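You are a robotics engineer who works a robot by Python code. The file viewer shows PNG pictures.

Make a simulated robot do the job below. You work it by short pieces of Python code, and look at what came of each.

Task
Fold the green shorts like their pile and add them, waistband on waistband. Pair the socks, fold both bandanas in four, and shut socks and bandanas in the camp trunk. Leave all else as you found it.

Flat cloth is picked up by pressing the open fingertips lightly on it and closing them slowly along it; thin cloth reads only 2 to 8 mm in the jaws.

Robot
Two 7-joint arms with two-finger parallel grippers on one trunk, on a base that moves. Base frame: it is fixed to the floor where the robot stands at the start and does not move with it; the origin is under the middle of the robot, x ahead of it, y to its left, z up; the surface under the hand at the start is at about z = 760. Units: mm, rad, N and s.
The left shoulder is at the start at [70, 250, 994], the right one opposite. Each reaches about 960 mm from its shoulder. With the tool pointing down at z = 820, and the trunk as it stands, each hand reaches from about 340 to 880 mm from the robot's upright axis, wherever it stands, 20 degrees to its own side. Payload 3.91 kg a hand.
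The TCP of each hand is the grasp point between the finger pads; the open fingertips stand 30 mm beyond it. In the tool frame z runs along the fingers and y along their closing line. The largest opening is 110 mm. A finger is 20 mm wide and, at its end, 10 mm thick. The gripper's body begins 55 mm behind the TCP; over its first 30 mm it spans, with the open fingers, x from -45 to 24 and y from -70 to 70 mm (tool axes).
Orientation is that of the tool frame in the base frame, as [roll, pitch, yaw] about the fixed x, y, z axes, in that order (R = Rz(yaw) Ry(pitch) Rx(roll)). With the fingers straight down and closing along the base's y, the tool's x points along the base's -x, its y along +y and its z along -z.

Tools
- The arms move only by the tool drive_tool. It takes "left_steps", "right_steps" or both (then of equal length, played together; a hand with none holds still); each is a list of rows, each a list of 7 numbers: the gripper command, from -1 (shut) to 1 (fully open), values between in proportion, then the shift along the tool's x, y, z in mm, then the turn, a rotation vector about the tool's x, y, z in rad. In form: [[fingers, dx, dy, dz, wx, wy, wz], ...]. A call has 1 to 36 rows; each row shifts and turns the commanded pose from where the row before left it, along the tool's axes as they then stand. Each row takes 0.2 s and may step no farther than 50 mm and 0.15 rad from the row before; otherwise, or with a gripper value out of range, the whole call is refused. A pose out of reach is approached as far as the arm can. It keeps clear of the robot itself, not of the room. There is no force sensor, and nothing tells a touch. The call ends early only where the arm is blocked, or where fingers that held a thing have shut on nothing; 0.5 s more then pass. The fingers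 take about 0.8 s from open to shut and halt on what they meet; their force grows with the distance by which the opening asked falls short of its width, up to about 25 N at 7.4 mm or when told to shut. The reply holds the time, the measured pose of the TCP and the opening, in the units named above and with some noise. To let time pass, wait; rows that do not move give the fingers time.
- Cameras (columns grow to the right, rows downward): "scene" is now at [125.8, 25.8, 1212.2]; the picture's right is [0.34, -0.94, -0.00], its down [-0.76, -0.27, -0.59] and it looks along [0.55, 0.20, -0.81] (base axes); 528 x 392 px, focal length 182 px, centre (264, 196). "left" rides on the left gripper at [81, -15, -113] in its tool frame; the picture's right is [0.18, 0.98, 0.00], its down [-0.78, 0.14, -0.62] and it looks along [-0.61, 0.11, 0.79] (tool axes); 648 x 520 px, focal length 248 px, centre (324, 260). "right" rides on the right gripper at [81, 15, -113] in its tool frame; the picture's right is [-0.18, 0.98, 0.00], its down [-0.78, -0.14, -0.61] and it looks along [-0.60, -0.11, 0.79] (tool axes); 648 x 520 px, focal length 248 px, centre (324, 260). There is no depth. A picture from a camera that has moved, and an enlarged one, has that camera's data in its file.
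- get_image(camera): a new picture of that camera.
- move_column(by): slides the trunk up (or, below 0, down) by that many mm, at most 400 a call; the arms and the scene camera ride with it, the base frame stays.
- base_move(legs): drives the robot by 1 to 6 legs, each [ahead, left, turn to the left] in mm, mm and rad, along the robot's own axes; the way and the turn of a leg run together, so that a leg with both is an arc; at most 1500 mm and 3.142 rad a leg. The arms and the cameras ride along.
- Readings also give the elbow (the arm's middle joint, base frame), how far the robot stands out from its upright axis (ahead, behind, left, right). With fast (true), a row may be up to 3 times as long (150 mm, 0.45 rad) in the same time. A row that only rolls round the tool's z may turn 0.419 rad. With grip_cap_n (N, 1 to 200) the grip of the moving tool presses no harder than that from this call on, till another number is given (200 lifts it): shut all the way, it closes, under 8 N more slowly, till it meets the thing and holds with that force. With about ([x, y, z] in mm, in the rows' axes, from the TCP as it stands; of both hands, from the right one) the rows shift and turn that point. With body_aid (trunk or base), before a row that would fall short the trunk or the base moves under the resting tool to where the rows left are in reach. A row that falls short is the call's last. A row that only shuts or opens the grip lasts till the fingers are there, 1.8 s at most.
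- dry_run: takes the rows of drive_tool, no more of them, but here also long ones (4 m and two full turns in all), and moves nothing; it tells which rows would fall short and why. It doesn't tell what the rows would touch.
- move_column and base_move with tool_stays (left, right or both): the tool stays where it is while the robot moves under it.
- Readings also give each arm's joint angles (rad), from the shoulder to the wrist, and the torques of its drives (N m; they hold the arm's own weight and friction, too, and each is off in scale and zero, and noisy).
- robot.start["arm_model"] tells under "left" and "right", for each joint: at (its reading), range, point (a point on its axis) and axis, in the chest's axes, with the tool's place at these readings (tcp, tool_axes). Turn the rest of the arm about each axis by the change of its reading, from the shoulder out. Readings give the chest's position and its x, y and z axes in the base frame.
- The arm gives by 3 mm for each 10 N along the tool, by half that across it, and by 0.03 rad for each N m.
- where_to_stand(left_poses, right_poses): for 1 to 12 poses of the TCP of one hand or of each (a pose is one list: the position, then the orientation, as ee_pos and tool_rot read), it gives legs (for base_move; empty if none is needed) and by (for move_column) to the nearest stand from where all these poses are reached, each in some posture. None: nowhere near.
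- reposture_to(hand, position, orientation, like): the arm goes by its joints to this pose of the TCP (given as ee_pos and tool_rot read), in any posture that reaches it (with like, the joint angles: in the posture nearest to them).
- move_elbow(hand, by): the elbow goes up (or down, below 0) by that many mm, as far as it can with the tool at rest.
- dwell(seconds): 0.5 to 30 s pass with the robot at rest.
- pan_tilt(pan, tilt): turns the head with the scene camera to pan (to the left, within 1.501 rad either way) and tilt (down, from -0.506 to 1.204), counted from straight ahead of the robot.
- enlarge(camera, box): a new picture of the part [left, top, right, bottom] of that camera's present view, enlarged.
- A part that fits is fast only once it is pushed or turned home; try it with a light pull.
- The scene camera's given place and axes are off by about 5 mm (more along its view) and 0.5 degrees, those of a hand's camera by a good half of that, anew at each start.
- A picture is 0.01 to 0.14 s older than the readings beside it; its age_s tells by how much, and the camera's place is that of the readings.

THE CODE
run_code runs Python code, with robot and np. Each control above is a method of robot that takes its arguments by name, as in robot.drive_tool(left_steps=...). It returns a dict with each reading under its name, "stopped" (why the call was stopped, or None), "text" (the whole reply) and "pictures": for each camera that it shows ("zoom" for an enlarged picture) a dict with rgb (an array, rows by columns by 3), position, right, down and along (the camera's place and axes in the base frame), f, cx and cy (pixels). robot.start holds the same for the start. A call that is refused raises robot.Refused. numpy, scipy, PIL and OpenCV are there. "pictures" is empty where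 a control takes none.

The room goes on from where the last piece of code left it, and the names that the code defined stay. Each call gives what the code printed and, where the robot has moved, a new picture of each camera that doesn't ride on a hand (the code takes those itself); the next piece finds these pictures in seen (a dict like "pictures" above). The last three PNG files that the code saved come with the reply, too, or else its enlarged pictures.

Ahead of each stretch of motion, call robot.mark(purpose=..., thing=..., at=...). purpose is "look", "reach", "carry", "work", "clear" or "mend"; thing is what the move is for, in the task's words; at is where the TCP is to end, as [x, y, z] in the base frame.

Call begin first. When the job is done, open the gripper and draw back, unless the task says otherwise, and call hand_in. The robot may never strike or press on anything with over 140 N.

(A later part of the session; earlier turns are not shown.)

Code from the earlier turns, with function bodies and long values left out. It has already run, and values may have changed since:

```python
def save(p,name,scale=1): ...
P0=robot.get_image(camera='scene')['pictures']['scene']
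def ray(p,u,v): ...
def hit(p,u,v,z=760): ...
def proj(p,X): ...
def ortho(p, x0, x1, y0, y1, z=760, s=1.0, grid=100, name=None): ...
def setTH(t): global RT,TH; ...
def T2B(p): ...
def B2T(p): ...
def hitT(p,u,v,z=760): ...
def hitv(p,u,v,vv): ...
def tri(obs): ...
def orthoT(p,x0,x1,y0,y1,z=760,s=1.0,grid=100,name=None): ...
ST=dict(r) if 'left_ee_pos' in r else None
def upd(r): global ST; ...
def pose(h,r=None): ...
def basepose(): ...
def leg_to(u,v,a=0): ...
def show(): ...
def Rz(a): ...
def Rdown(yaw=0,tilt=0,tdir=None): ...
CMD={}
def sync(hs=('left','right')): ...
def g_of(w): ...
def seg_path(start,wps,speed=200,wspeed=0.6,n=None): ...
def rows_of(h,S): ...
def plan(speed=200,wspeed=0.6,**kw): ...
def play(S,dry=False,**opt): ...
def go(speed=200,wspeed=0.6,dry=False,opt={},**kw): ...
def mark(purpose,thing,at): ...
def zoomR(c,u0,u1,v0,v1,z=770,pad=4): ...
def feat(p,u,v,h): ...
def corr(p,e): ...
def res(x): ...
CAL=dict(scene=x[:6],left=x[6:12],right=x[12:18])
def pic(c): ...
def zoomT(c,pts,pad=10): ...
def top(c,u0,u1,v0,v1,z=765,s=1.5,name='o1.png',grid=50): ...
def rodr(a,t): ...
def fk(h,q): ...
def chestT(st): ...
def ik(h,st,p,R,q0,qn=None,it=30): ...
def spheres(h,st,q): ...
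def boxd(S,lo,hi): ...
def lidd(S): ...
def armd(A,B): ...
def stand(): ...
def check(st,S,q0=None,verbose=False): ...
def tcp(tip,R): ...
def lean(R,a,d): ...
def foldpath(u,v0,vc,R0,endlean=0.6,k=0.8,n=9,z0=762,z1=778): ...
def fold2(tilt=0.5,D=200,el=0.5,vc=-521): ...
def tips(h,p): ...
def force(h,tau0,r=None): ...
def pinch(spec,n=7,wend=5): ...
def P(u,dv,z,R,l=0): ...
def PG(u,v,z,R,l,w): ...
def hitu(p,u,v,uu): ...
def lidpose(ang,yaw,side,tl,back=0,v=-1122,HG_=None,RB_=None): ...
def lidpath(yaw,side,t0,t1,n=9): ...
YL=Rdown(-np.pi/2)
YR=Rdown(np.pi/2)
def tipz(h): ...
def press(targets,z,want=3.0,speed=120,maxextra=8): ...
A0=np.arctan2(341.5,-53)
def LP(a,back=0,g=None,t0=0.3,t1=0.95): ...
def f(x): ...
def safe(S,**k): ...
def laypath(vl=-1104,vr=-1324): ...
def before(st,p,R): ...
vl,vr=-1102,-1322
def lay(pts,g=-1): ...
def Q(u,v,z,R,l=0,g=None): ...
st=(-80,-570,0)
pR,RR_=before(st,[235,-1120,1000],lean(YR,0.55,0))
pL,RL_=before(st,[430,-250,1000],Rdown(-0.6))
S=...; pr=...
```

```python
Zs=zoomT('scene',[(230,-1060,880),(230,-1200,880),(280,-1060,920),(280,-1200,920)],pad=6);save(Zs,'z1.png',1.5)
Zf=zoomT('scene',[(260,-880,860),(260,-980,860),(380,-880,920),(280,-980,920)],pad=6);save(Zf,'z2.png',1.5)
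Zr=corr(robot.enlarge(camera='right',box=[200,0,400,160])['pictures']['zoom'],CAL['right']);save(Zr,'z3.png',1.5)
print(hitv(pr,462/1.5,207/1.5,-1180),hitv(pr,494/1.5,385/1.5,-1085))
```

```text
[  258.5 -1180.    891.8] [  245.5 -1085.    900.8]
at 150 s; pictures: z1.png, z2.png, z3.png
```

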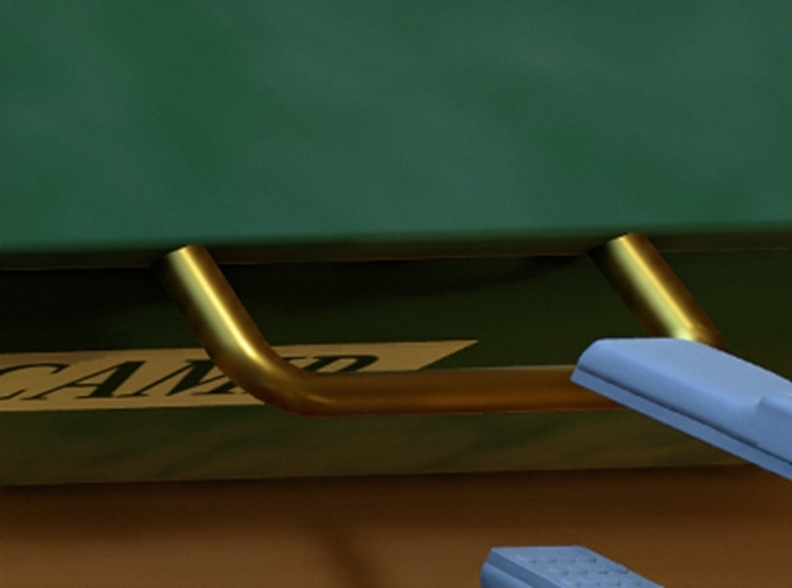

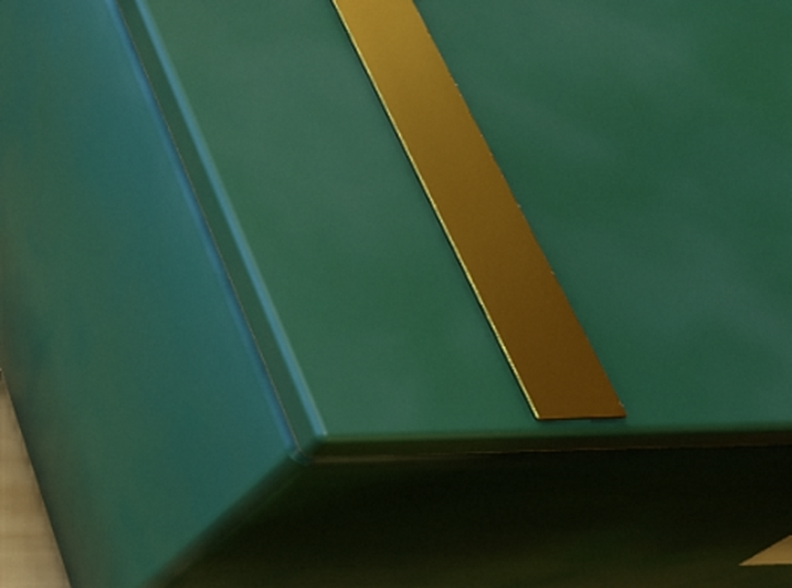

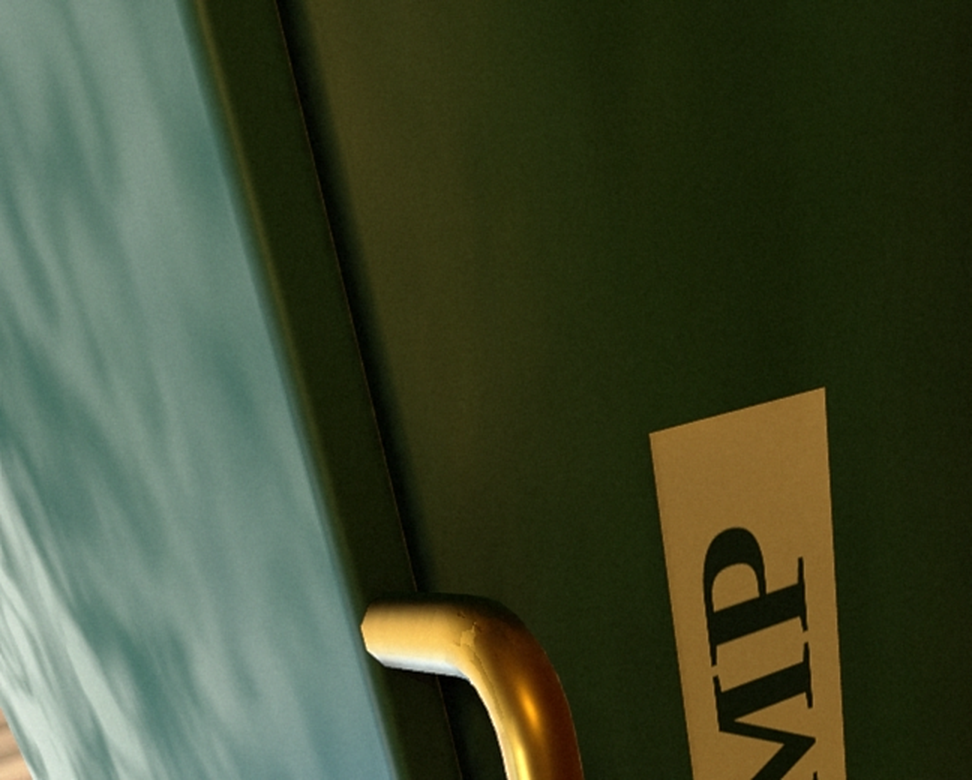

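```python
print(tri([(Zs,283/1.5,383/1.5),(pr,494/1.5,385/1.5)]),tri([(Zs,630/1.5,243/1.5),(pr,417/1.5,194/1.5)]))
# bar line: planes from both cameras
def plane(p,a,b):
    n=np.cross(B2T(ray(p,*a)),B2T(ray(p,*b)));n/=np.linalg.norm(n);return n,n@B2T(p['position'])
n1,d1=plane(Zs,(340/1.5,394/1.5),(560/1.5,388/1.5));n2,d2=plane(pr,(468/1.5,235/1.5),(492/1.5,365/1.5))
print(np.linalg.solve([n1,n2,[0,1,0]],[d1,d2,-1131]))
print('FL lid corner',hitT(Zf,322/1.5,440/1.5,900),'label',tri([(Zs,477/1.5,340/1.5),(pr,500/1.5,133/1.5)]))
```

```text
(array([  236.1, -1090.4,   903.3]), [array([ 4.4, -7.4]), array([3.1, 0.8])]) (array([  267.6, -1187.5,   905.3]), [array([ 9.9, -7.9]), array([5. , 1.4])])
[  228.4 -1131.    909.2]
FL lid corner [ 267.9 -899.2  900. ] label (array([  268.7, -1202.7,   852.8]), [array([ 7. , -8.1]), array([4.6, 1.3])])
at 150 s; pictures: none, as the robot has not moved
```

```python
mark('reach','camp trunk lid',LP(0.03)[0])
go(right=[LP(0.03,20,g_of(36)),LP(0.03,0,g_of(26))],speed=80)
play({'right':[(*CMD['right'],g_of(w)) for w in(17,7,7)]})
if ST['right_gripper_width']>8.3:
    mark('work','camp trunk lid',LP(A0)[0])
    S=plan(right=[LP(a) for a in np.linspace(0.03,A0,14)[1:]],speed=170)
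    r=play(S,dry=True)
    if 'short' not in r['text']:
        play(S)
save(pic('right'),'right.png',1.2)
```

```text
right at [  223.5 -1131.8   911.6] err [ 0.4 -0.8 -0.4] rot err 0.003 w 26.2 elbow [ -294.1 -1114.6  1098.1]
right at [  223.2 -1131.6   910.4] err [ 0.  -0.6 -1.6] rot err 0.009 w 10.1 elbow [ -294.1 -1114.6  1098.1]
every row is in reach
right at [  627.5 -1129.8  1247.3] err [-0.6  1.2 -0.5] rot err 0.003 w 9.8 elbow [  259.5 -1105.5  1225.1]
at 156 s; pictures: scene, right.png
```

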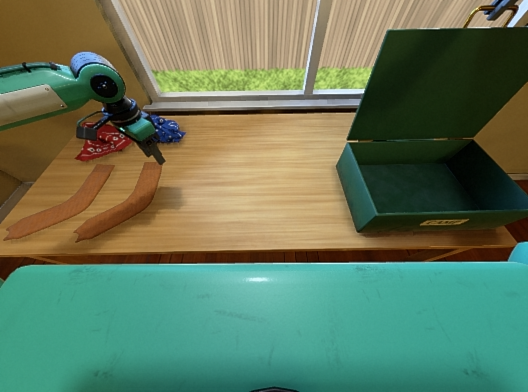

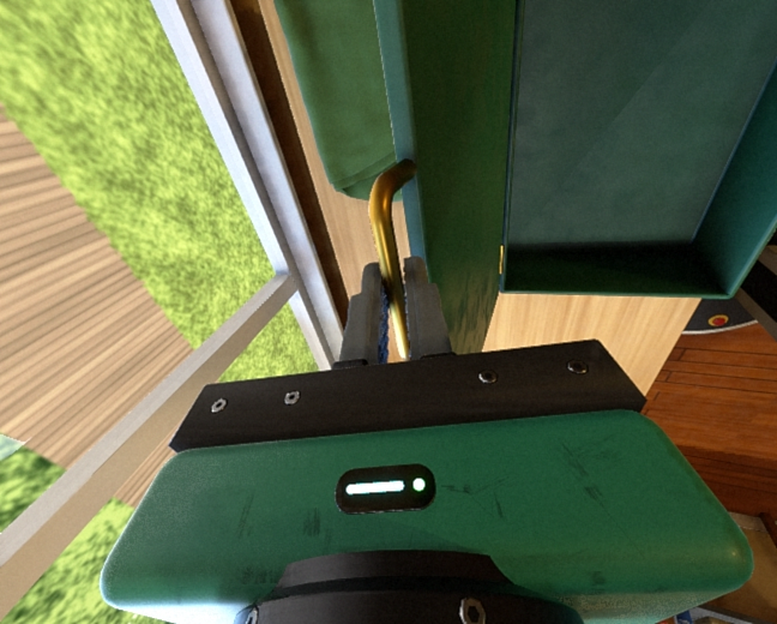

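```python
mark('clear','camp trunk lid',[520,-800,1100])
go(right=[LP(A0,2,g_of(34))],speed=30)
S=plan(right=[LP(A0,50,g_of(40)),(np.array([520,-1020,1290.]),lean(YR,0.15,0)),(np.array([480,-800,1060.]),YR)],speed=240)
if safe(S): play(S)
Zk=top('scene',200,700,-200,400,z=764,s=2)
save(Zk,'z1.png',2)
orthoT(corr(P0,CAL['scene']),200,700,-200,400,z=764,s=2,grid=50,name='o2.png');
```

```text
right at [  628.  -1132.6  1249.8] err [ 0.4 -1.6  0.1] rot err 0.003 w 33.8 elbow [  260.  -1104.6  1227. ]
check [2.8, 1000000000.0, -5.0, 322.0]
every row is in reach
right at [ 480.7 -800.  1059.8] err [ 0.7  0.  -0.2] rot err 0.004 w 39.8 elbow [  257.5 -1099.5  1248.1]
at 161 s; pictures: scene, o1.png, z1.png, o2.png
```

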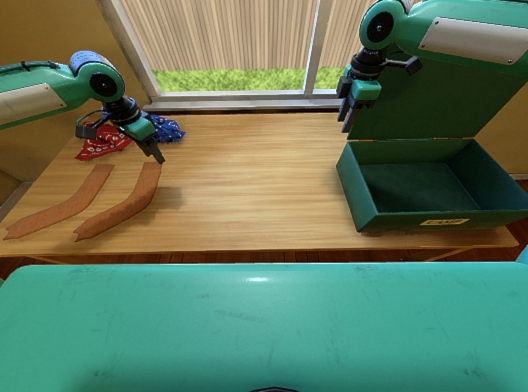

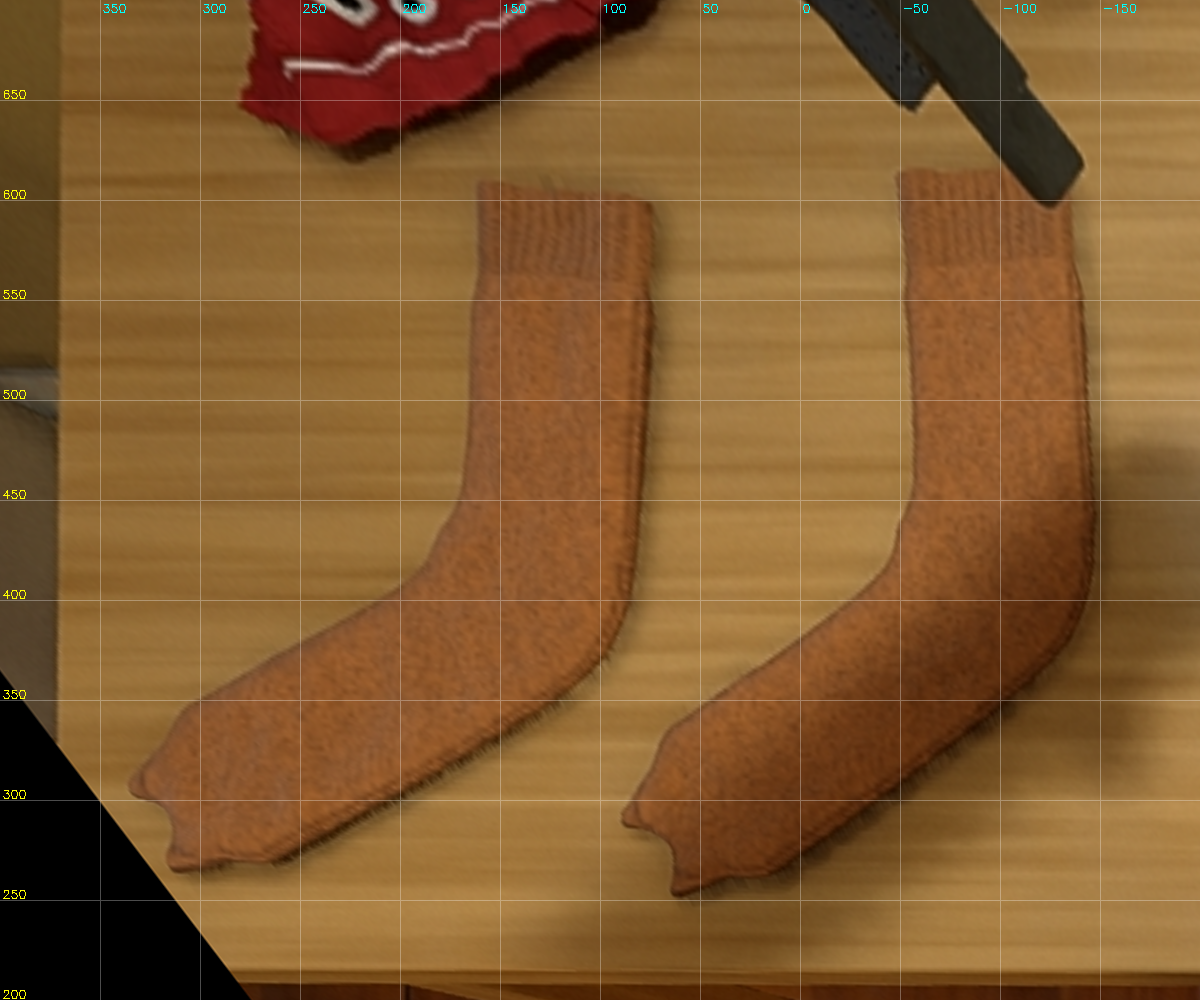

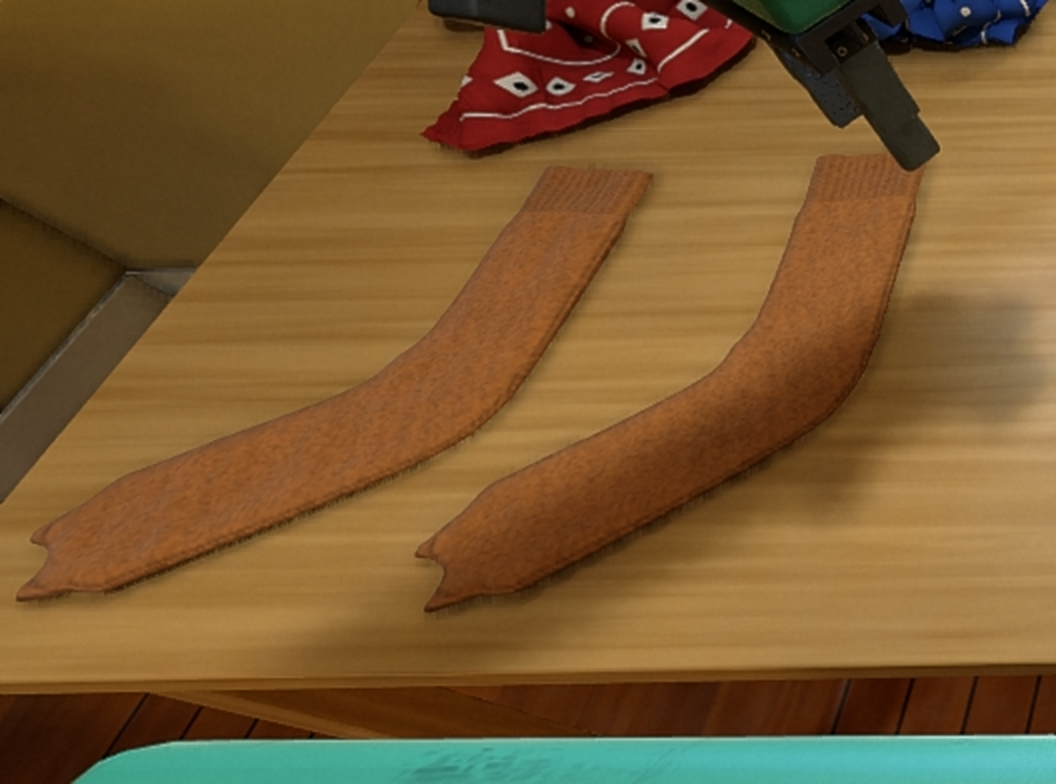

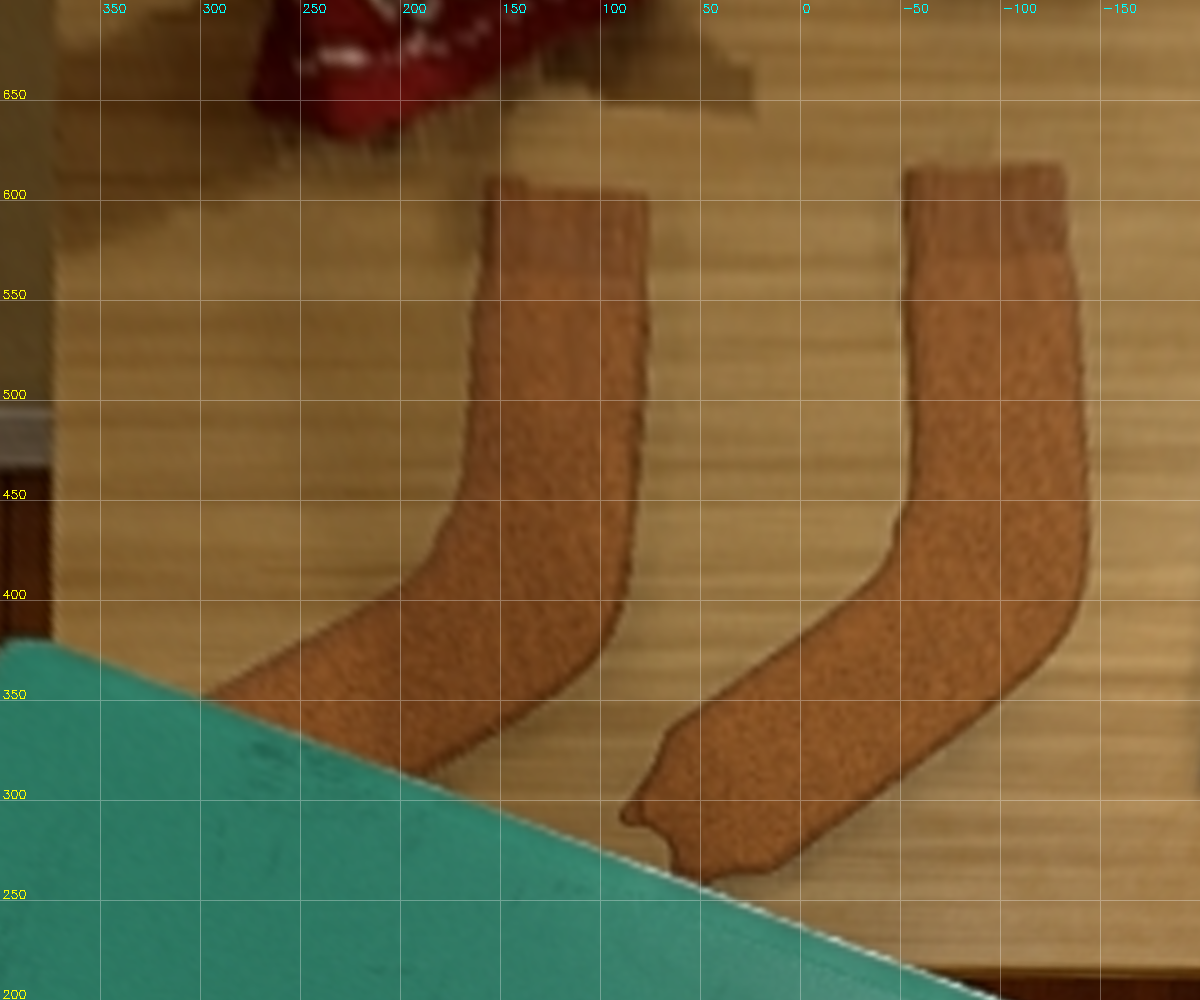

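```python
def edgeR(out,yawhint,l=0.08):
    """tool closing along table direction 'out' (angle, pointing off the cloth); the outer finger is a bit lower"""
    c=[out-np.pi/2+k*np.pi for k in range(-3,4)]
    yaw=min(c,key=lambda y:abs(y-yawhint))
    return lean(Rdown(yaw),-l,out)
def dirv(a): return np.array([np.cos(a),np.sin(a),0])
oc=0.03;ot=np.arctan2(0.81,-0.59)
Rc=edgeR(oc,1.57);Rt=edgeR(ot,0.6)
gc=np.array([614,-92,0])-dirv(oc)*15;gt=np.array([279,67,0])-dirv(ot)*16
st=(-90,20,0)
mark('reach','socks',gc+[0,0,880])
pR,RR_=before(st,tcp(gc+[0,0,850],Rc),Rc);pL,RL_=before(st,tcp(gt+[0,0,850],Rt),Rt)
S=plan(left=[(pL,RL_,g_of(44))],right=[(pR,RR_,g_of(44))],speed=220,wspeed=0.7)
if safe(S):
    play(S)
    upd(robot.base_move(legs=[leg_to(*st)]));sync();show()
    top('left',200,420,-50,200,z=764,s=3,name='o1.png');top('right',500,720,-200,50,z=764,s=3,name='o2.png');top('scene',200,950,-250,400,s=1.5,name='o3.png')
```

```text
check [0.5, 196.0, 57.0, 146.0]
every row is in reach
left at [ 292.2 -548.2  879.2] err [-0.4  0.1 -0.7] rot err 0.002 w 46.1 elbow [ 365.7 -188.9 1169.1]
right at [ 606.7 -700.8  879. ] err [ 1.6 -0.4 -0.9] rot err 0.004 w 43.0 elbow [ 361.9 -955.1 1154.2]
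left [294.5  36.4 879.7] z [0.04, -0.07, -1.0] y [-0.58, 0.81, -0.08] w 46.1 elbow [ 366.9  397.1 1168.9] q [1.644, 0.421, -1.885, 2.265, 1.368, -1.26, 2.506]
right [ 608.9 -116.5  878.8] z [-0.08, -0.0, -1.0] y [-1.0, -0.02, 0.08] w 43.0 elbow [ 364.  -370.4 1154.9] q [1.602, 0.354, -1.838, 1.229, 1.738, -1.395, -0.761]
base [-84.506, 7.455, -0.015] chest z 1147.5 t 166.8 stopped None
at 167 s; pictures: scene, o1.png, o2.png, o3.png
```

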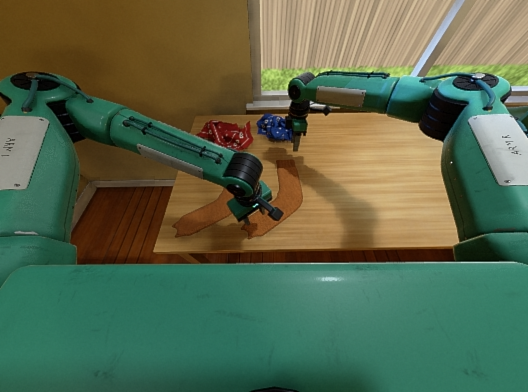

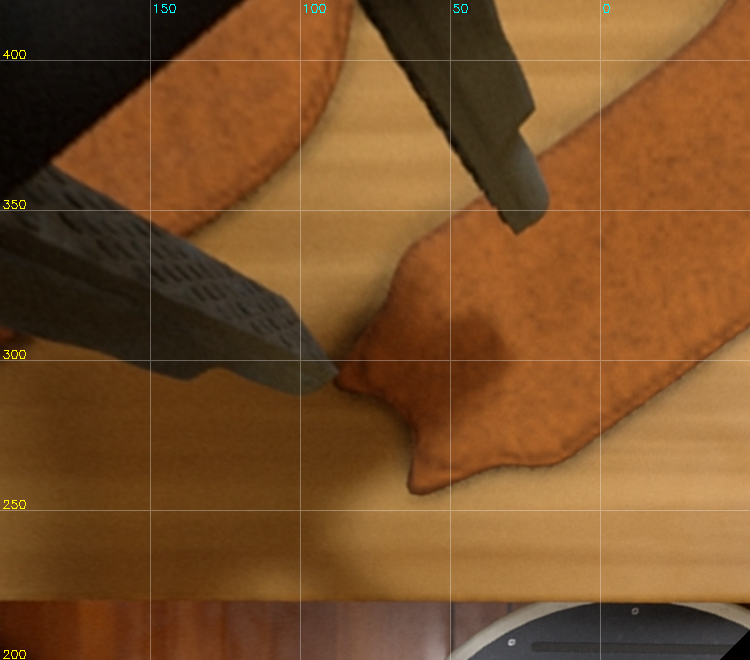

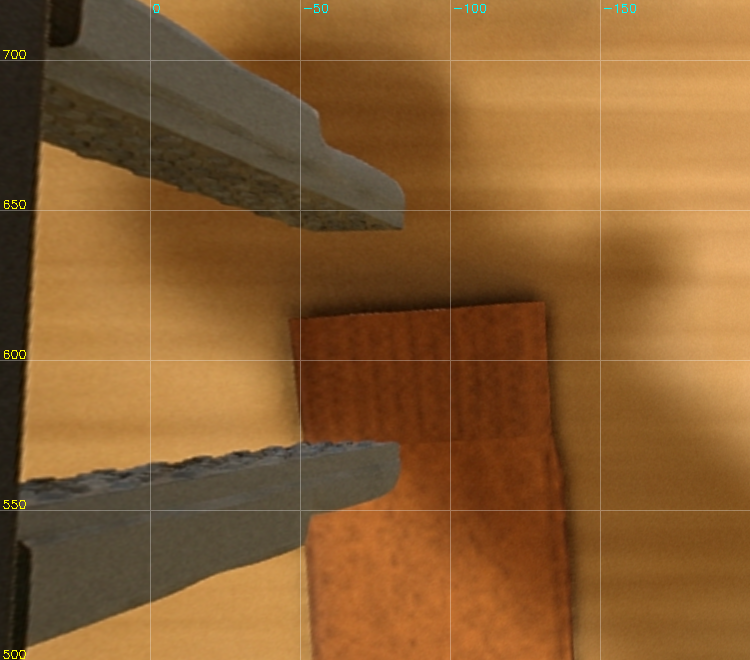

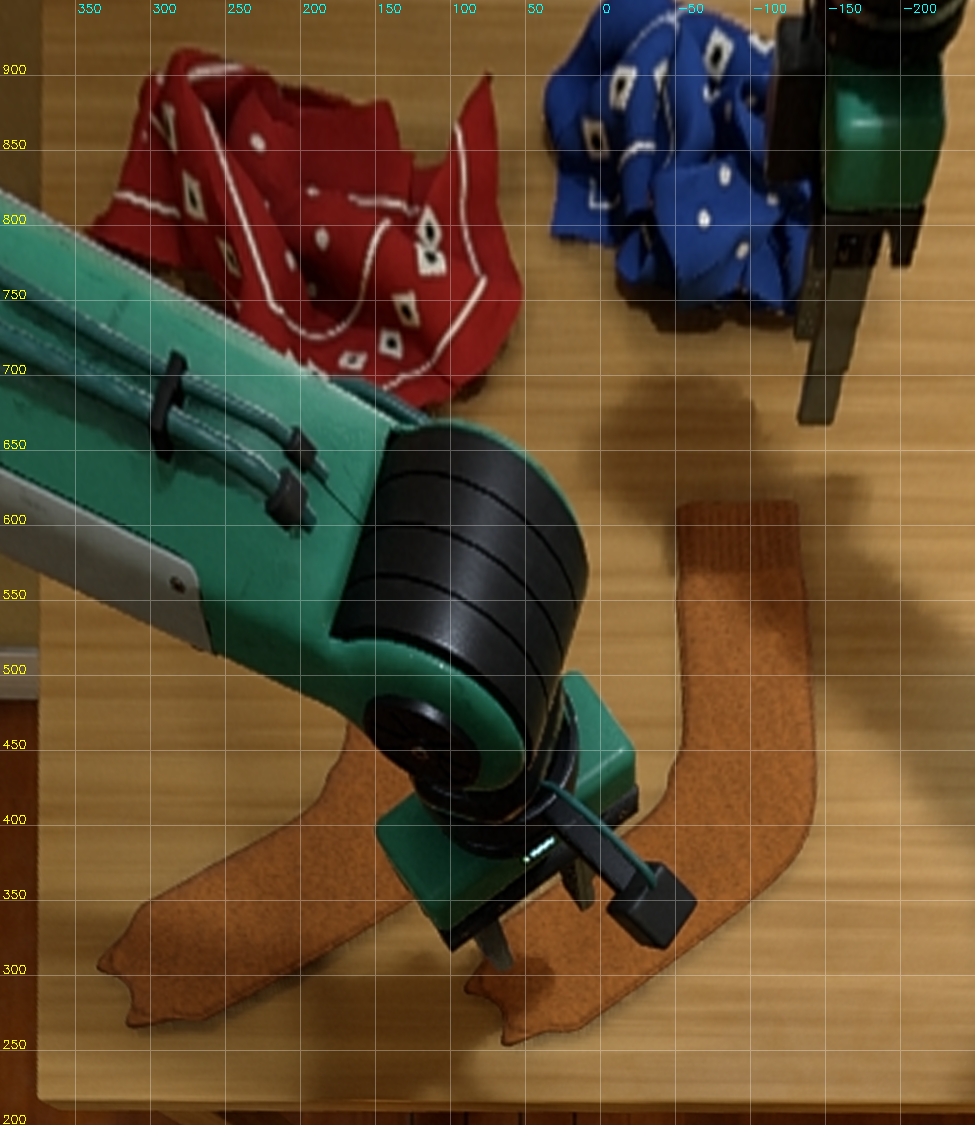

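```python
gc=np.array([616,-89,0])-dirv(oc)*15;gt=np.array([281,66,0])-dirv(ot)*16
mark('reach','socks',gc+[0,0,790])
press({'left':(*gt[:2],Rt),'right':(*gc[:2],Rc)},{'left':760,'right':758},speed=80)
print(tipz('left'),tipz('right'))
e={h:pose(h)[0][2]-CMD[h][0][2] for h in('left','right')}
if min(e.values())>0.8:
    pinch({'left':(-dirv(ot),max(-2,e['left']-3)),'right':(-dirv(oc),max(-2,e['right']-3))},n=6,wend=6)
save(pic('left'),'left.png',1.2);save(pic('right'),'right.png',1.2)
```

```text
left at [289.1  56.  793.5] err [0.1 1.  3.6] rot err 0.003 w 45.8 elbow [ 363.4  404.9 1110.9]
right at [603.2 -88.2 792.2] err [-0.2  1.1  4.3] rot err 0.006 w 42.7 elbow [ 371.1 -340.  1102.1]
[290.5  54.1 763.6] [601.  -88.4 762.3]
left at [299.6  39.9 793.4] err [-0.6  0.2  2.9] rot err 0.004 w 3.6 elbow [ 368.   391.5 1109.1]
right at [583.9 -89.2 791.3] err [-0.5  0.7  2.1] rot err 0.006 w 7.2 elbow [ 366.8 -354.  1104.9]
at 176 s; pictures: scene, left.png, right.png
```

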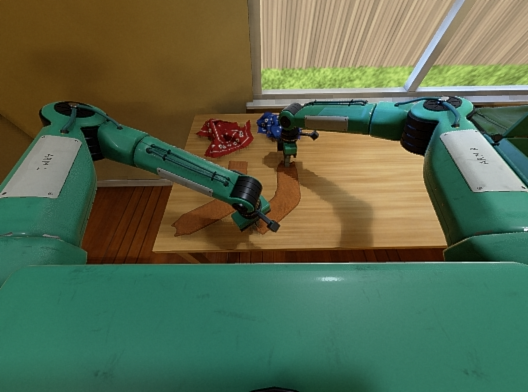

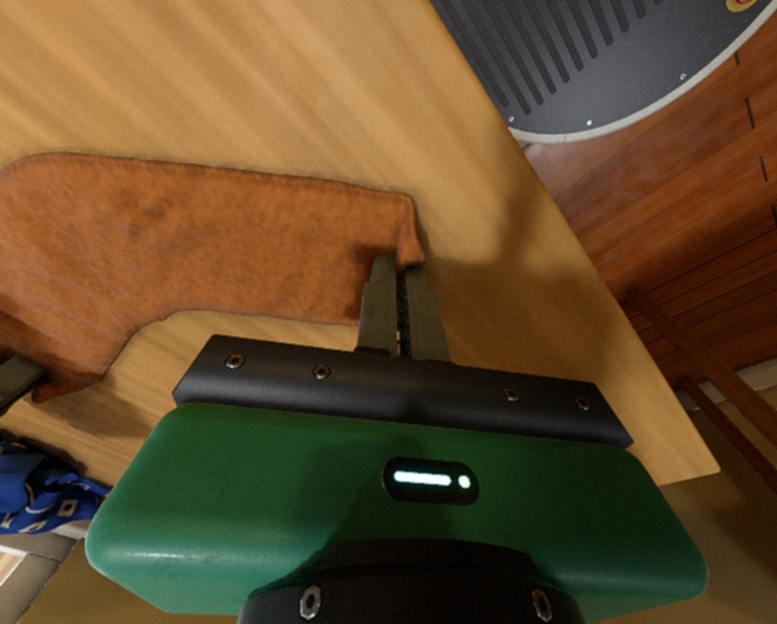

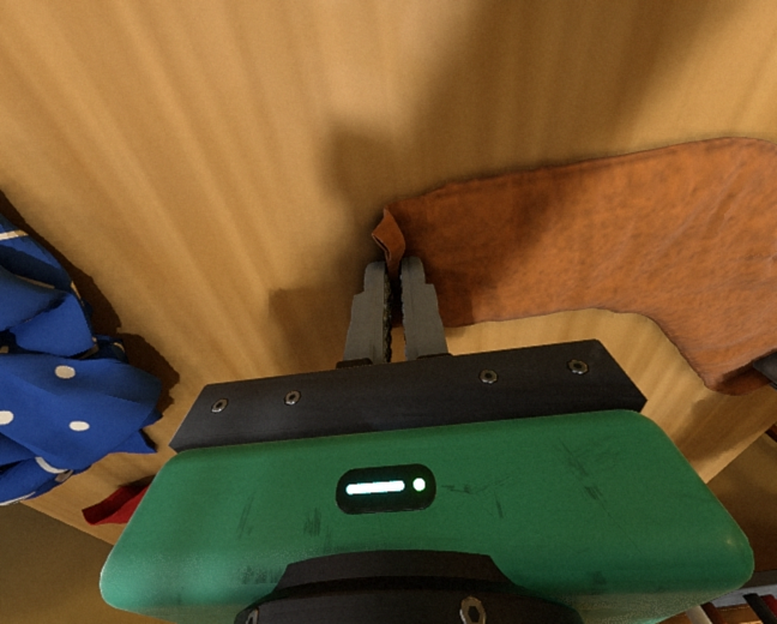

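```python
dth=-0.128
def toB(p):
    m=np.array([(616+281)/2,(-89+66)/2,0]);m2=np.array([(605+292)/2,(119+316)/2,0]);return m2+Rz(dth)@(np.array([p[0],p[1],0])-m)
tL=tipz('left');tR=tipz('right');eL=toB(tL);eR=toB(tR);nB=np.array([-0.525,-0.851,0]);print(eL,eR)
RtB=Rz(dth)@Rdown(ot-np.pi/2);RcB=Rz(dth)@Rdown(oc+np.pi/2)
def W(p,z,R,g=None): return (tcp([p[0],p[1],z],R),R,g)
mark('carry','socks',[*eR[:2],805])
nA=np.array([-0.412,-0.911,0])
S=plan(left=[W(tL+nA*5,830,Rt),W((tL+eL+nB*70)/2,895,RtB),W(eL+nB*70,880,RtB)],right=[W(tR+nA*5,830,Rc),W((tR+eR+nB*70)/2,895,RcB),W(eR+nB*70,880,RcB)],speed=130)
if safe(S):
    play(S)
    top('scene',200,700,-200,400,z=764,s=2)
    save(pic('left'),'left.png',1.2);save(pic('right'),'right.png',1.2)
```

```text
[308.6 285.4   0. ] [570.7 123.4   0. ]
check [3.1, 145.0, 505.0, 123.0]
every row is in reach
left at [271.4 227.3 909.5] err [-0.4  1.5 -0.5] rot err 0.002 w 3.6 elbow [ 218.3  585.6 1179. ]
right at [533.2  64.6 909.8] err [-0.7  0.8 -0.2] rot err 0.004 w 2.6 elbow [ 382.4 -268.1 1174.1]
at 179 s; pictures: scene, o1.png, left.png, right.png
```

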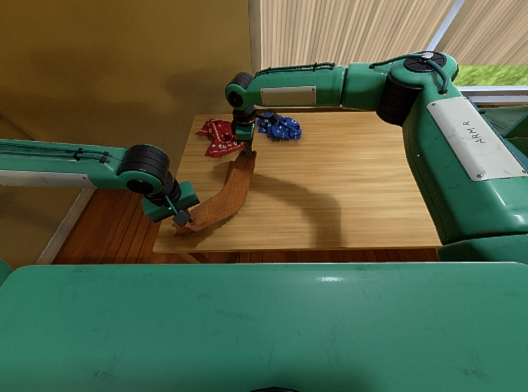

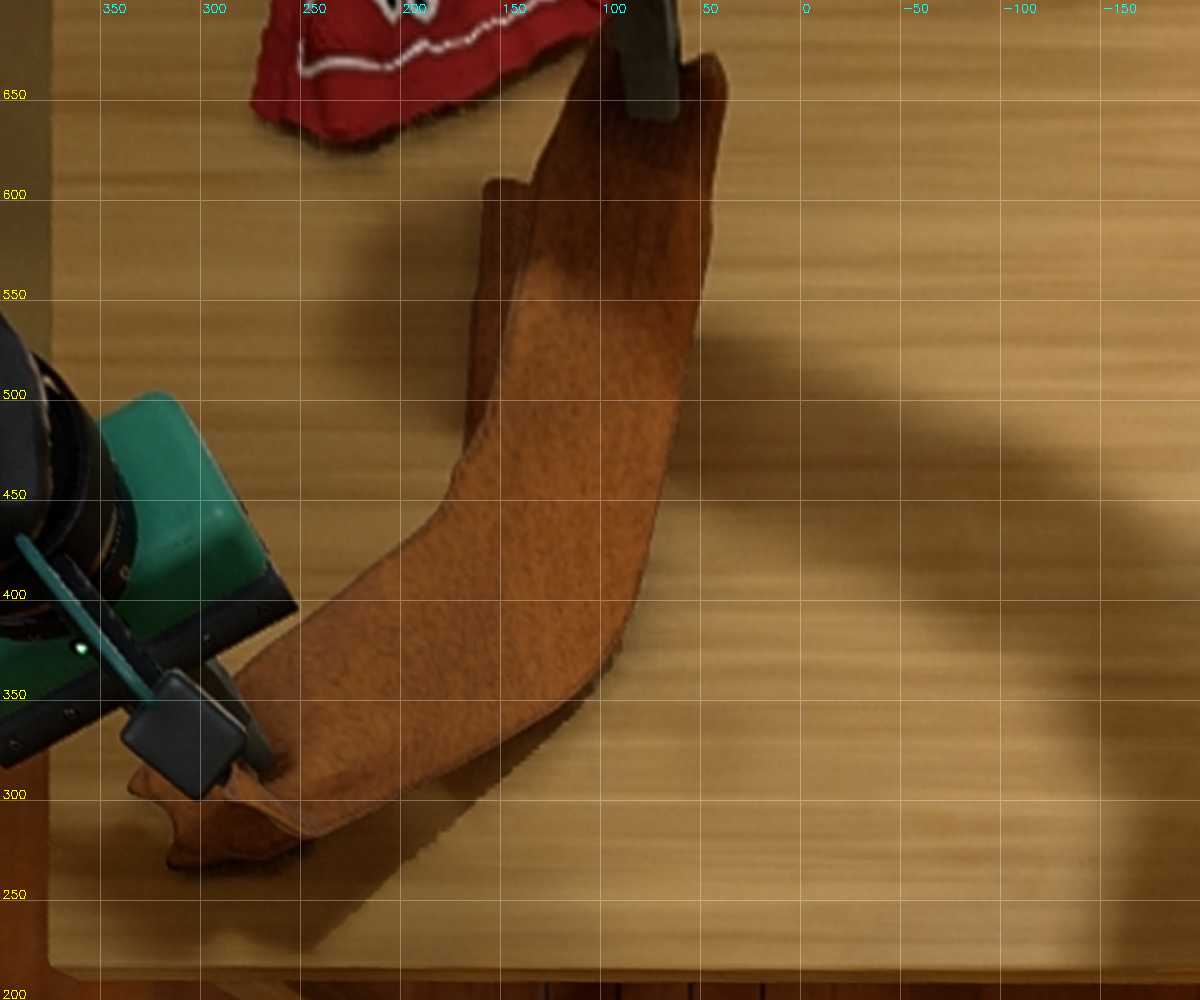

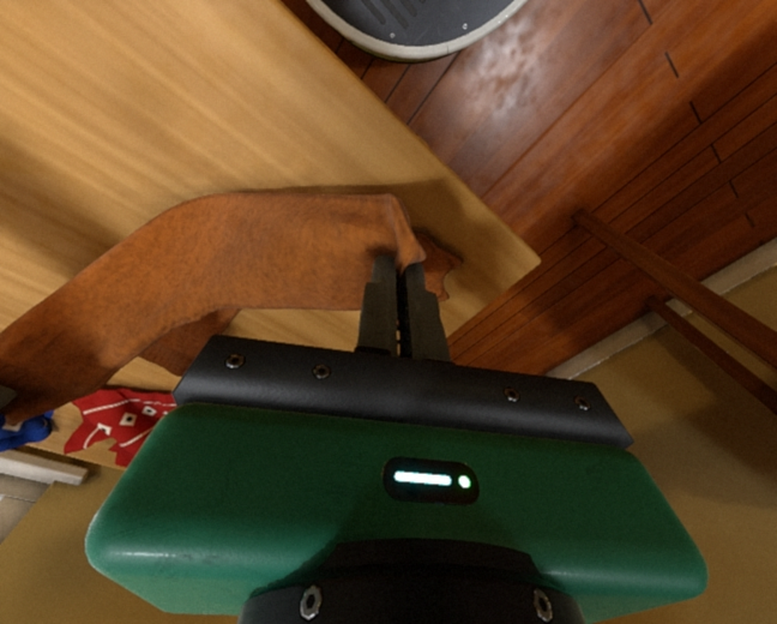

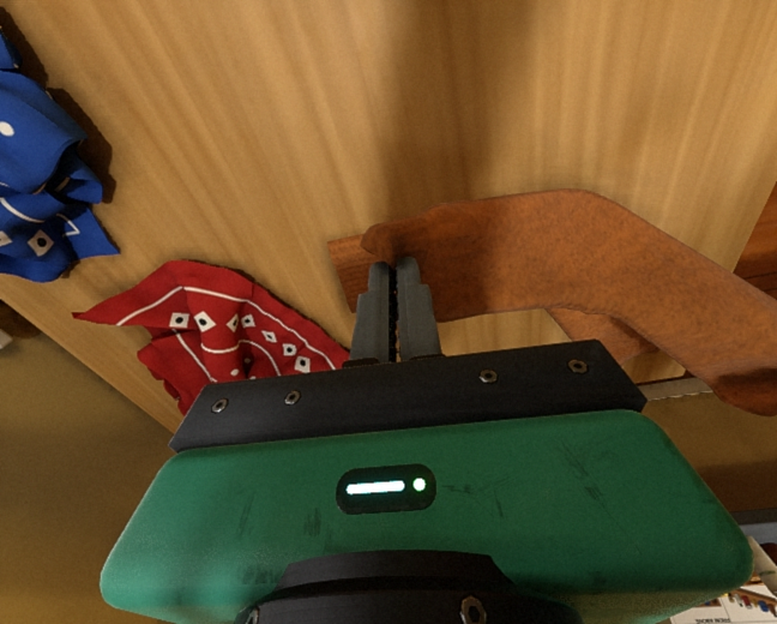

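```python
go(left=[W(eL+nB*40,825,RtB),W(eL+nB*12,790,RtB),W(eL,772,RtB)],right=[W(eR+nB*40,825,RcB),W(eR+nB*12,790,RcB),W(eR,771,RcB)],speed=100)
mark('clear','socks',[590,121,870])
dL=dirv(ot+dth);dR=dirv(oc+dth)
go(left=[W(eL+dL*9,773,RtB,g_of(24)),W(eL+dL*42,776,RtB,g_of(32))],right=[W(eR+dR*9,772,RcB,g_of(24)),W(eR+dR*40,775,RcB,g_of(32))],speed=50)
Rc2=edgeR(oc+dth,1.5,0.12)
go(left=[W(eL+dL*45,840,RtB),W([400,440],950,Rdown(0))],right=[W([592,121],845,Rc2,g_of(46))],speed=180)
top('scene',200,700,-200,400,z=768,s=2)
top('right',500,720,0,250,z=768,s=3,name='o2.png');
```

```text
left at [308.4 285.5 801.5] err [-0.1  0.1 -0.5] rot err 0.002 w 3.6 elbow [ 189.5  605.4 1135.7]
right at [570.4 124.5 801. ] err [-0.3  1.1  0. ] rot err 0.004 w 2.6 elbow [ 377.1 -178.5 1094.1]
left at [288.1 322.4 805.4] err [-0.3  0.2 -0.6] rot err 0.004 w 31.7 elbow [ 137.2  630.6 1138. ]
right at [610.5 120.1 805.4] err [0.  0.6 0.4] rot err 0.007 w 31.7 elbow [ 370.4 -151.2 1089.9]
left at [400.2 440.7 979.6] err [ 0.2  0.7 -0.4] rot err 0.007 w 31.7 elbow [  88.2  645.1 1171.9]
right at [595.4 121.8 875. ] err [-0.2  1.1  0.2] rot err 0.009 w 44.6 elbow [ 375.6 -159.7 1124. ]
at 185 s; pictures: scene, o1.png, o2.png
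```

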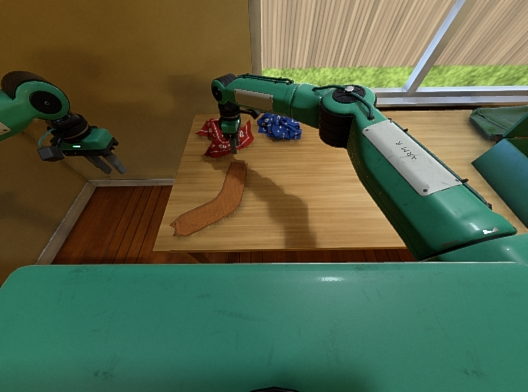

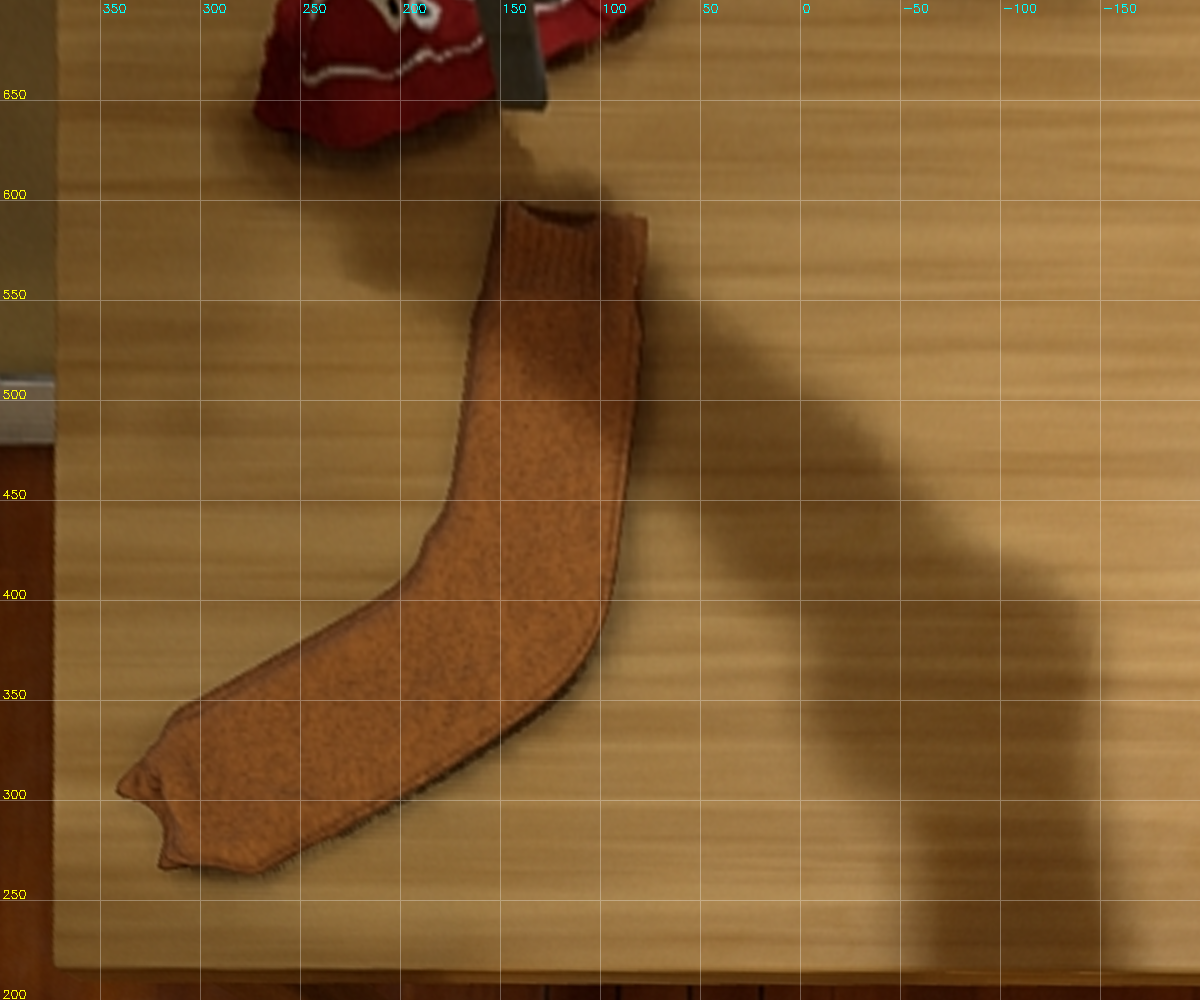

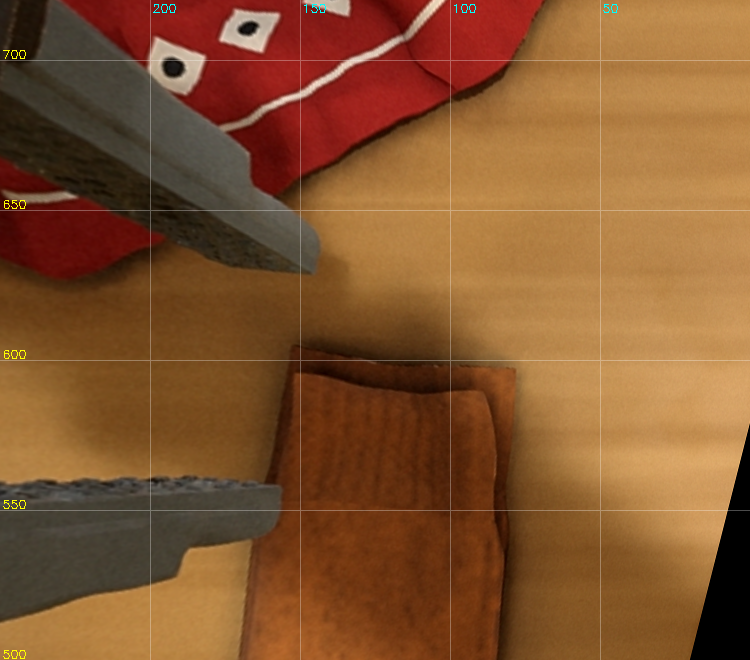

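```python
o2=oc+dth
g2=np.array([600,117,0])-dirv(o2)*16
mark('reach','socks',g2+[0,0,792])
press({'right':(*g2[:2],Rc2)},{'right':760},speed=80)
e=pose('right')[0][2]-CMD['right'][0][2];print(tipz('right'))
if e>0.5:
    pinch({'right':(-dirv(o2),max(-2,e-3))},n=6,wend=8)
    save(pic('right'),'right0.png',1.2)
    of=np.arctan2(0.85,-0.53)
    R1=Rdown(o2+np.pi/2);R2=Rdown(of-np.pi/2);Rm=Rdown((o2+of)/2)
    mark('work','socks',[322,268,808])
    S1=plan(right=[W([535,124],835,R1),W([440,165],905,Rm)],speed=130)
    play(S1)
    save(pic('right'),'right.png',1.2);save(zoomR('scene',250,650,50,350,z=800),'z1.png',2)
```

```text
right at [588.  119.  793.2] err [0.3 0.7 3.4] rot err 0.011 w 44.4 elbow [ 369.4 -154.  1077.9]
[584.7 119.1 763.4]
right at [569.5 121.  792.8] err [0.8 0.9 2.6] rot err 0.005 w 8.4 elbow [ 372.3 -168.9 1079. ]
right at [439.7 165.6 934.4] err [-0.3  0.6 -0.6] rot err 0.008 w 7.0 elbow [ 378.4 -195.  1193.9]
at 196 s; pictures: scene, right0.png, right.png, z1.png
```

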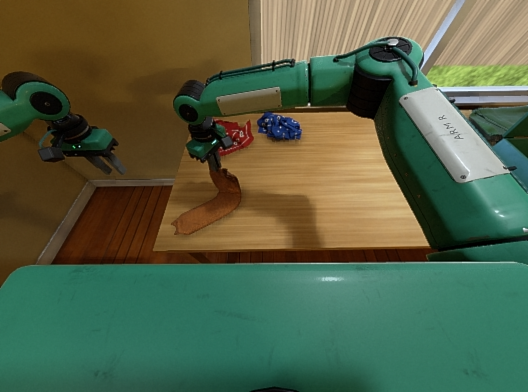

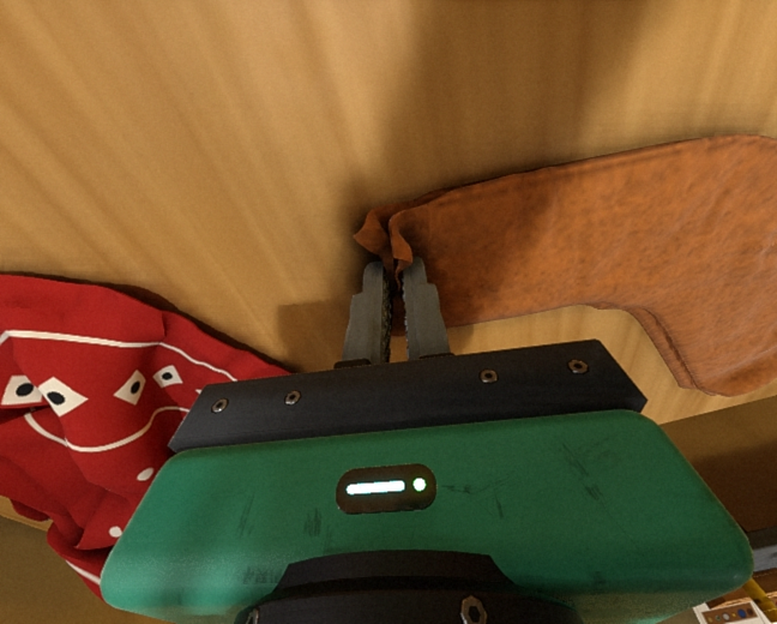

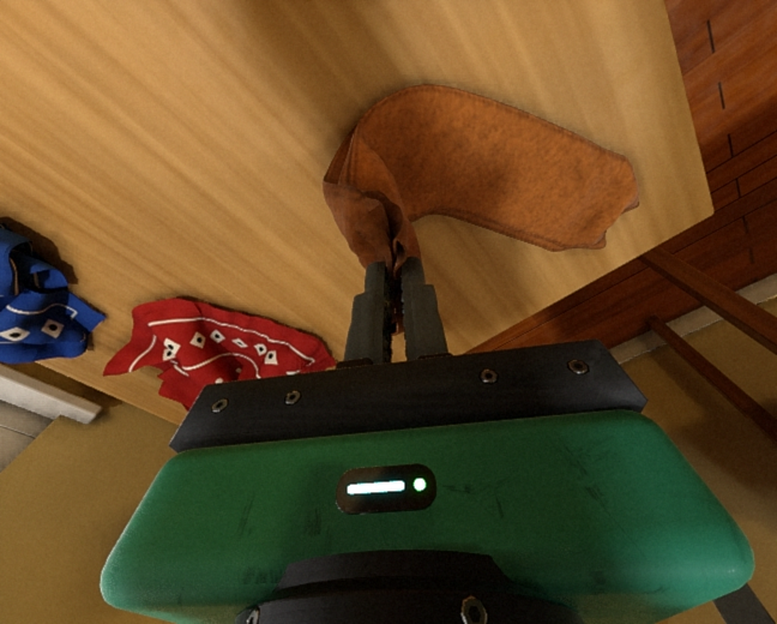

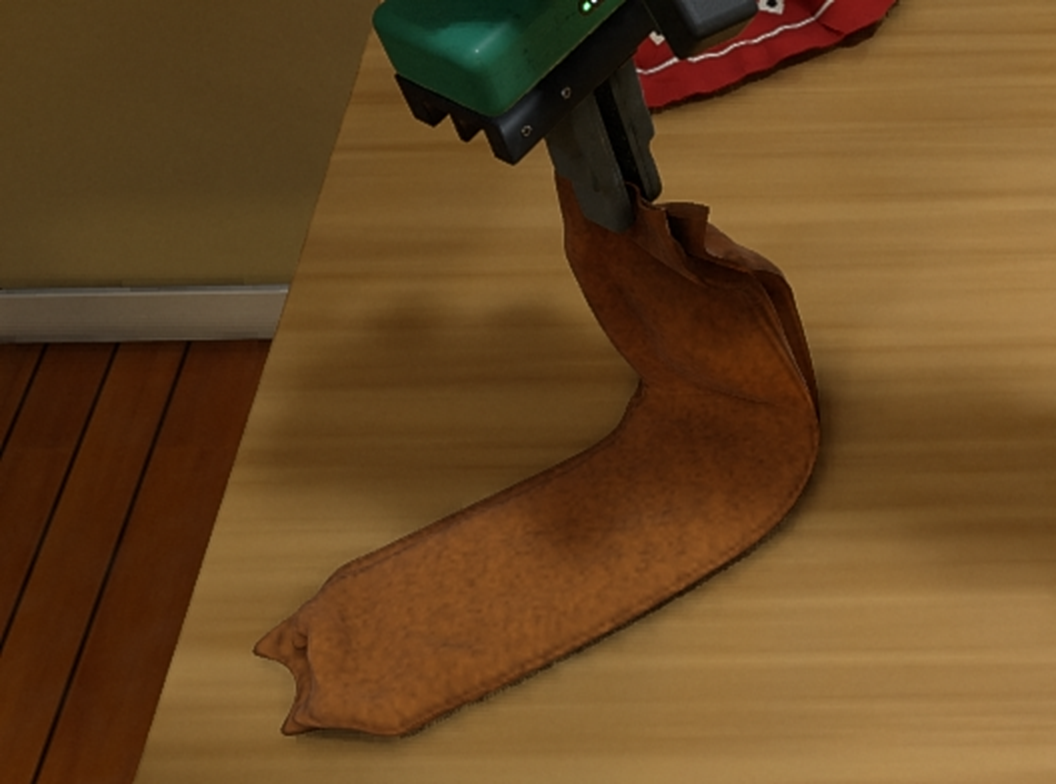

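```python
R3=lean(R2,0.2,of)
S=plan(right=[W([365,222],855,R2),W([324,263],783,R2)],speed=110)
if safe(S):
    play(S)
    e3=np.array([324,263,0.])
    S=plan(right=[W(e3+dirv(of)*9,784,lean(R2,0.06,of),g_of(26)),W(e3+dirv(of)*36,790,R3,g_of(32))],speed=50)
    if safe(S):
        mark('clear','socks',[400,150,880])
        play(S)
        R4=edgeR(of-np.pi+0.25,0.7,0.15)
        go(right=[W(e3+dirv(of)*25,840,R3),W([395,150],860,R4,g_of(56))],speed=150)
        top('right',250,500,50,350,z=772,s=3,name='o2.png');save(zoomR('scene',250,650,50,350,z=800),'z1.png',2)
```

```text
check [0.3, 1000000000.0, 667.0, 167.0]
every row is in reach
right at [324.2 263.7 812. ] err [ 0.2  0.7 -1. ] rot err 0.003 w 7.0 elbow [ 353.   -87.6 1125.1]
check [0.3, 1000000000.0, 752.0, 165.0]
every row is in reach
right at [307.6 289.2 818.3] err [-0.5  0.7 -1.1] rot err 0.005 w 31.2 elbow [ 356.9 -102.2 1102.9]
right at [397.9 147.8 889.6] err [-0.4  0.9 -0.1] rot err 0.004 w 56.4 elbow [ 384.3 -235.6 1152. ]
at 203 s; pictures: scene, o2.png, z1.png
```

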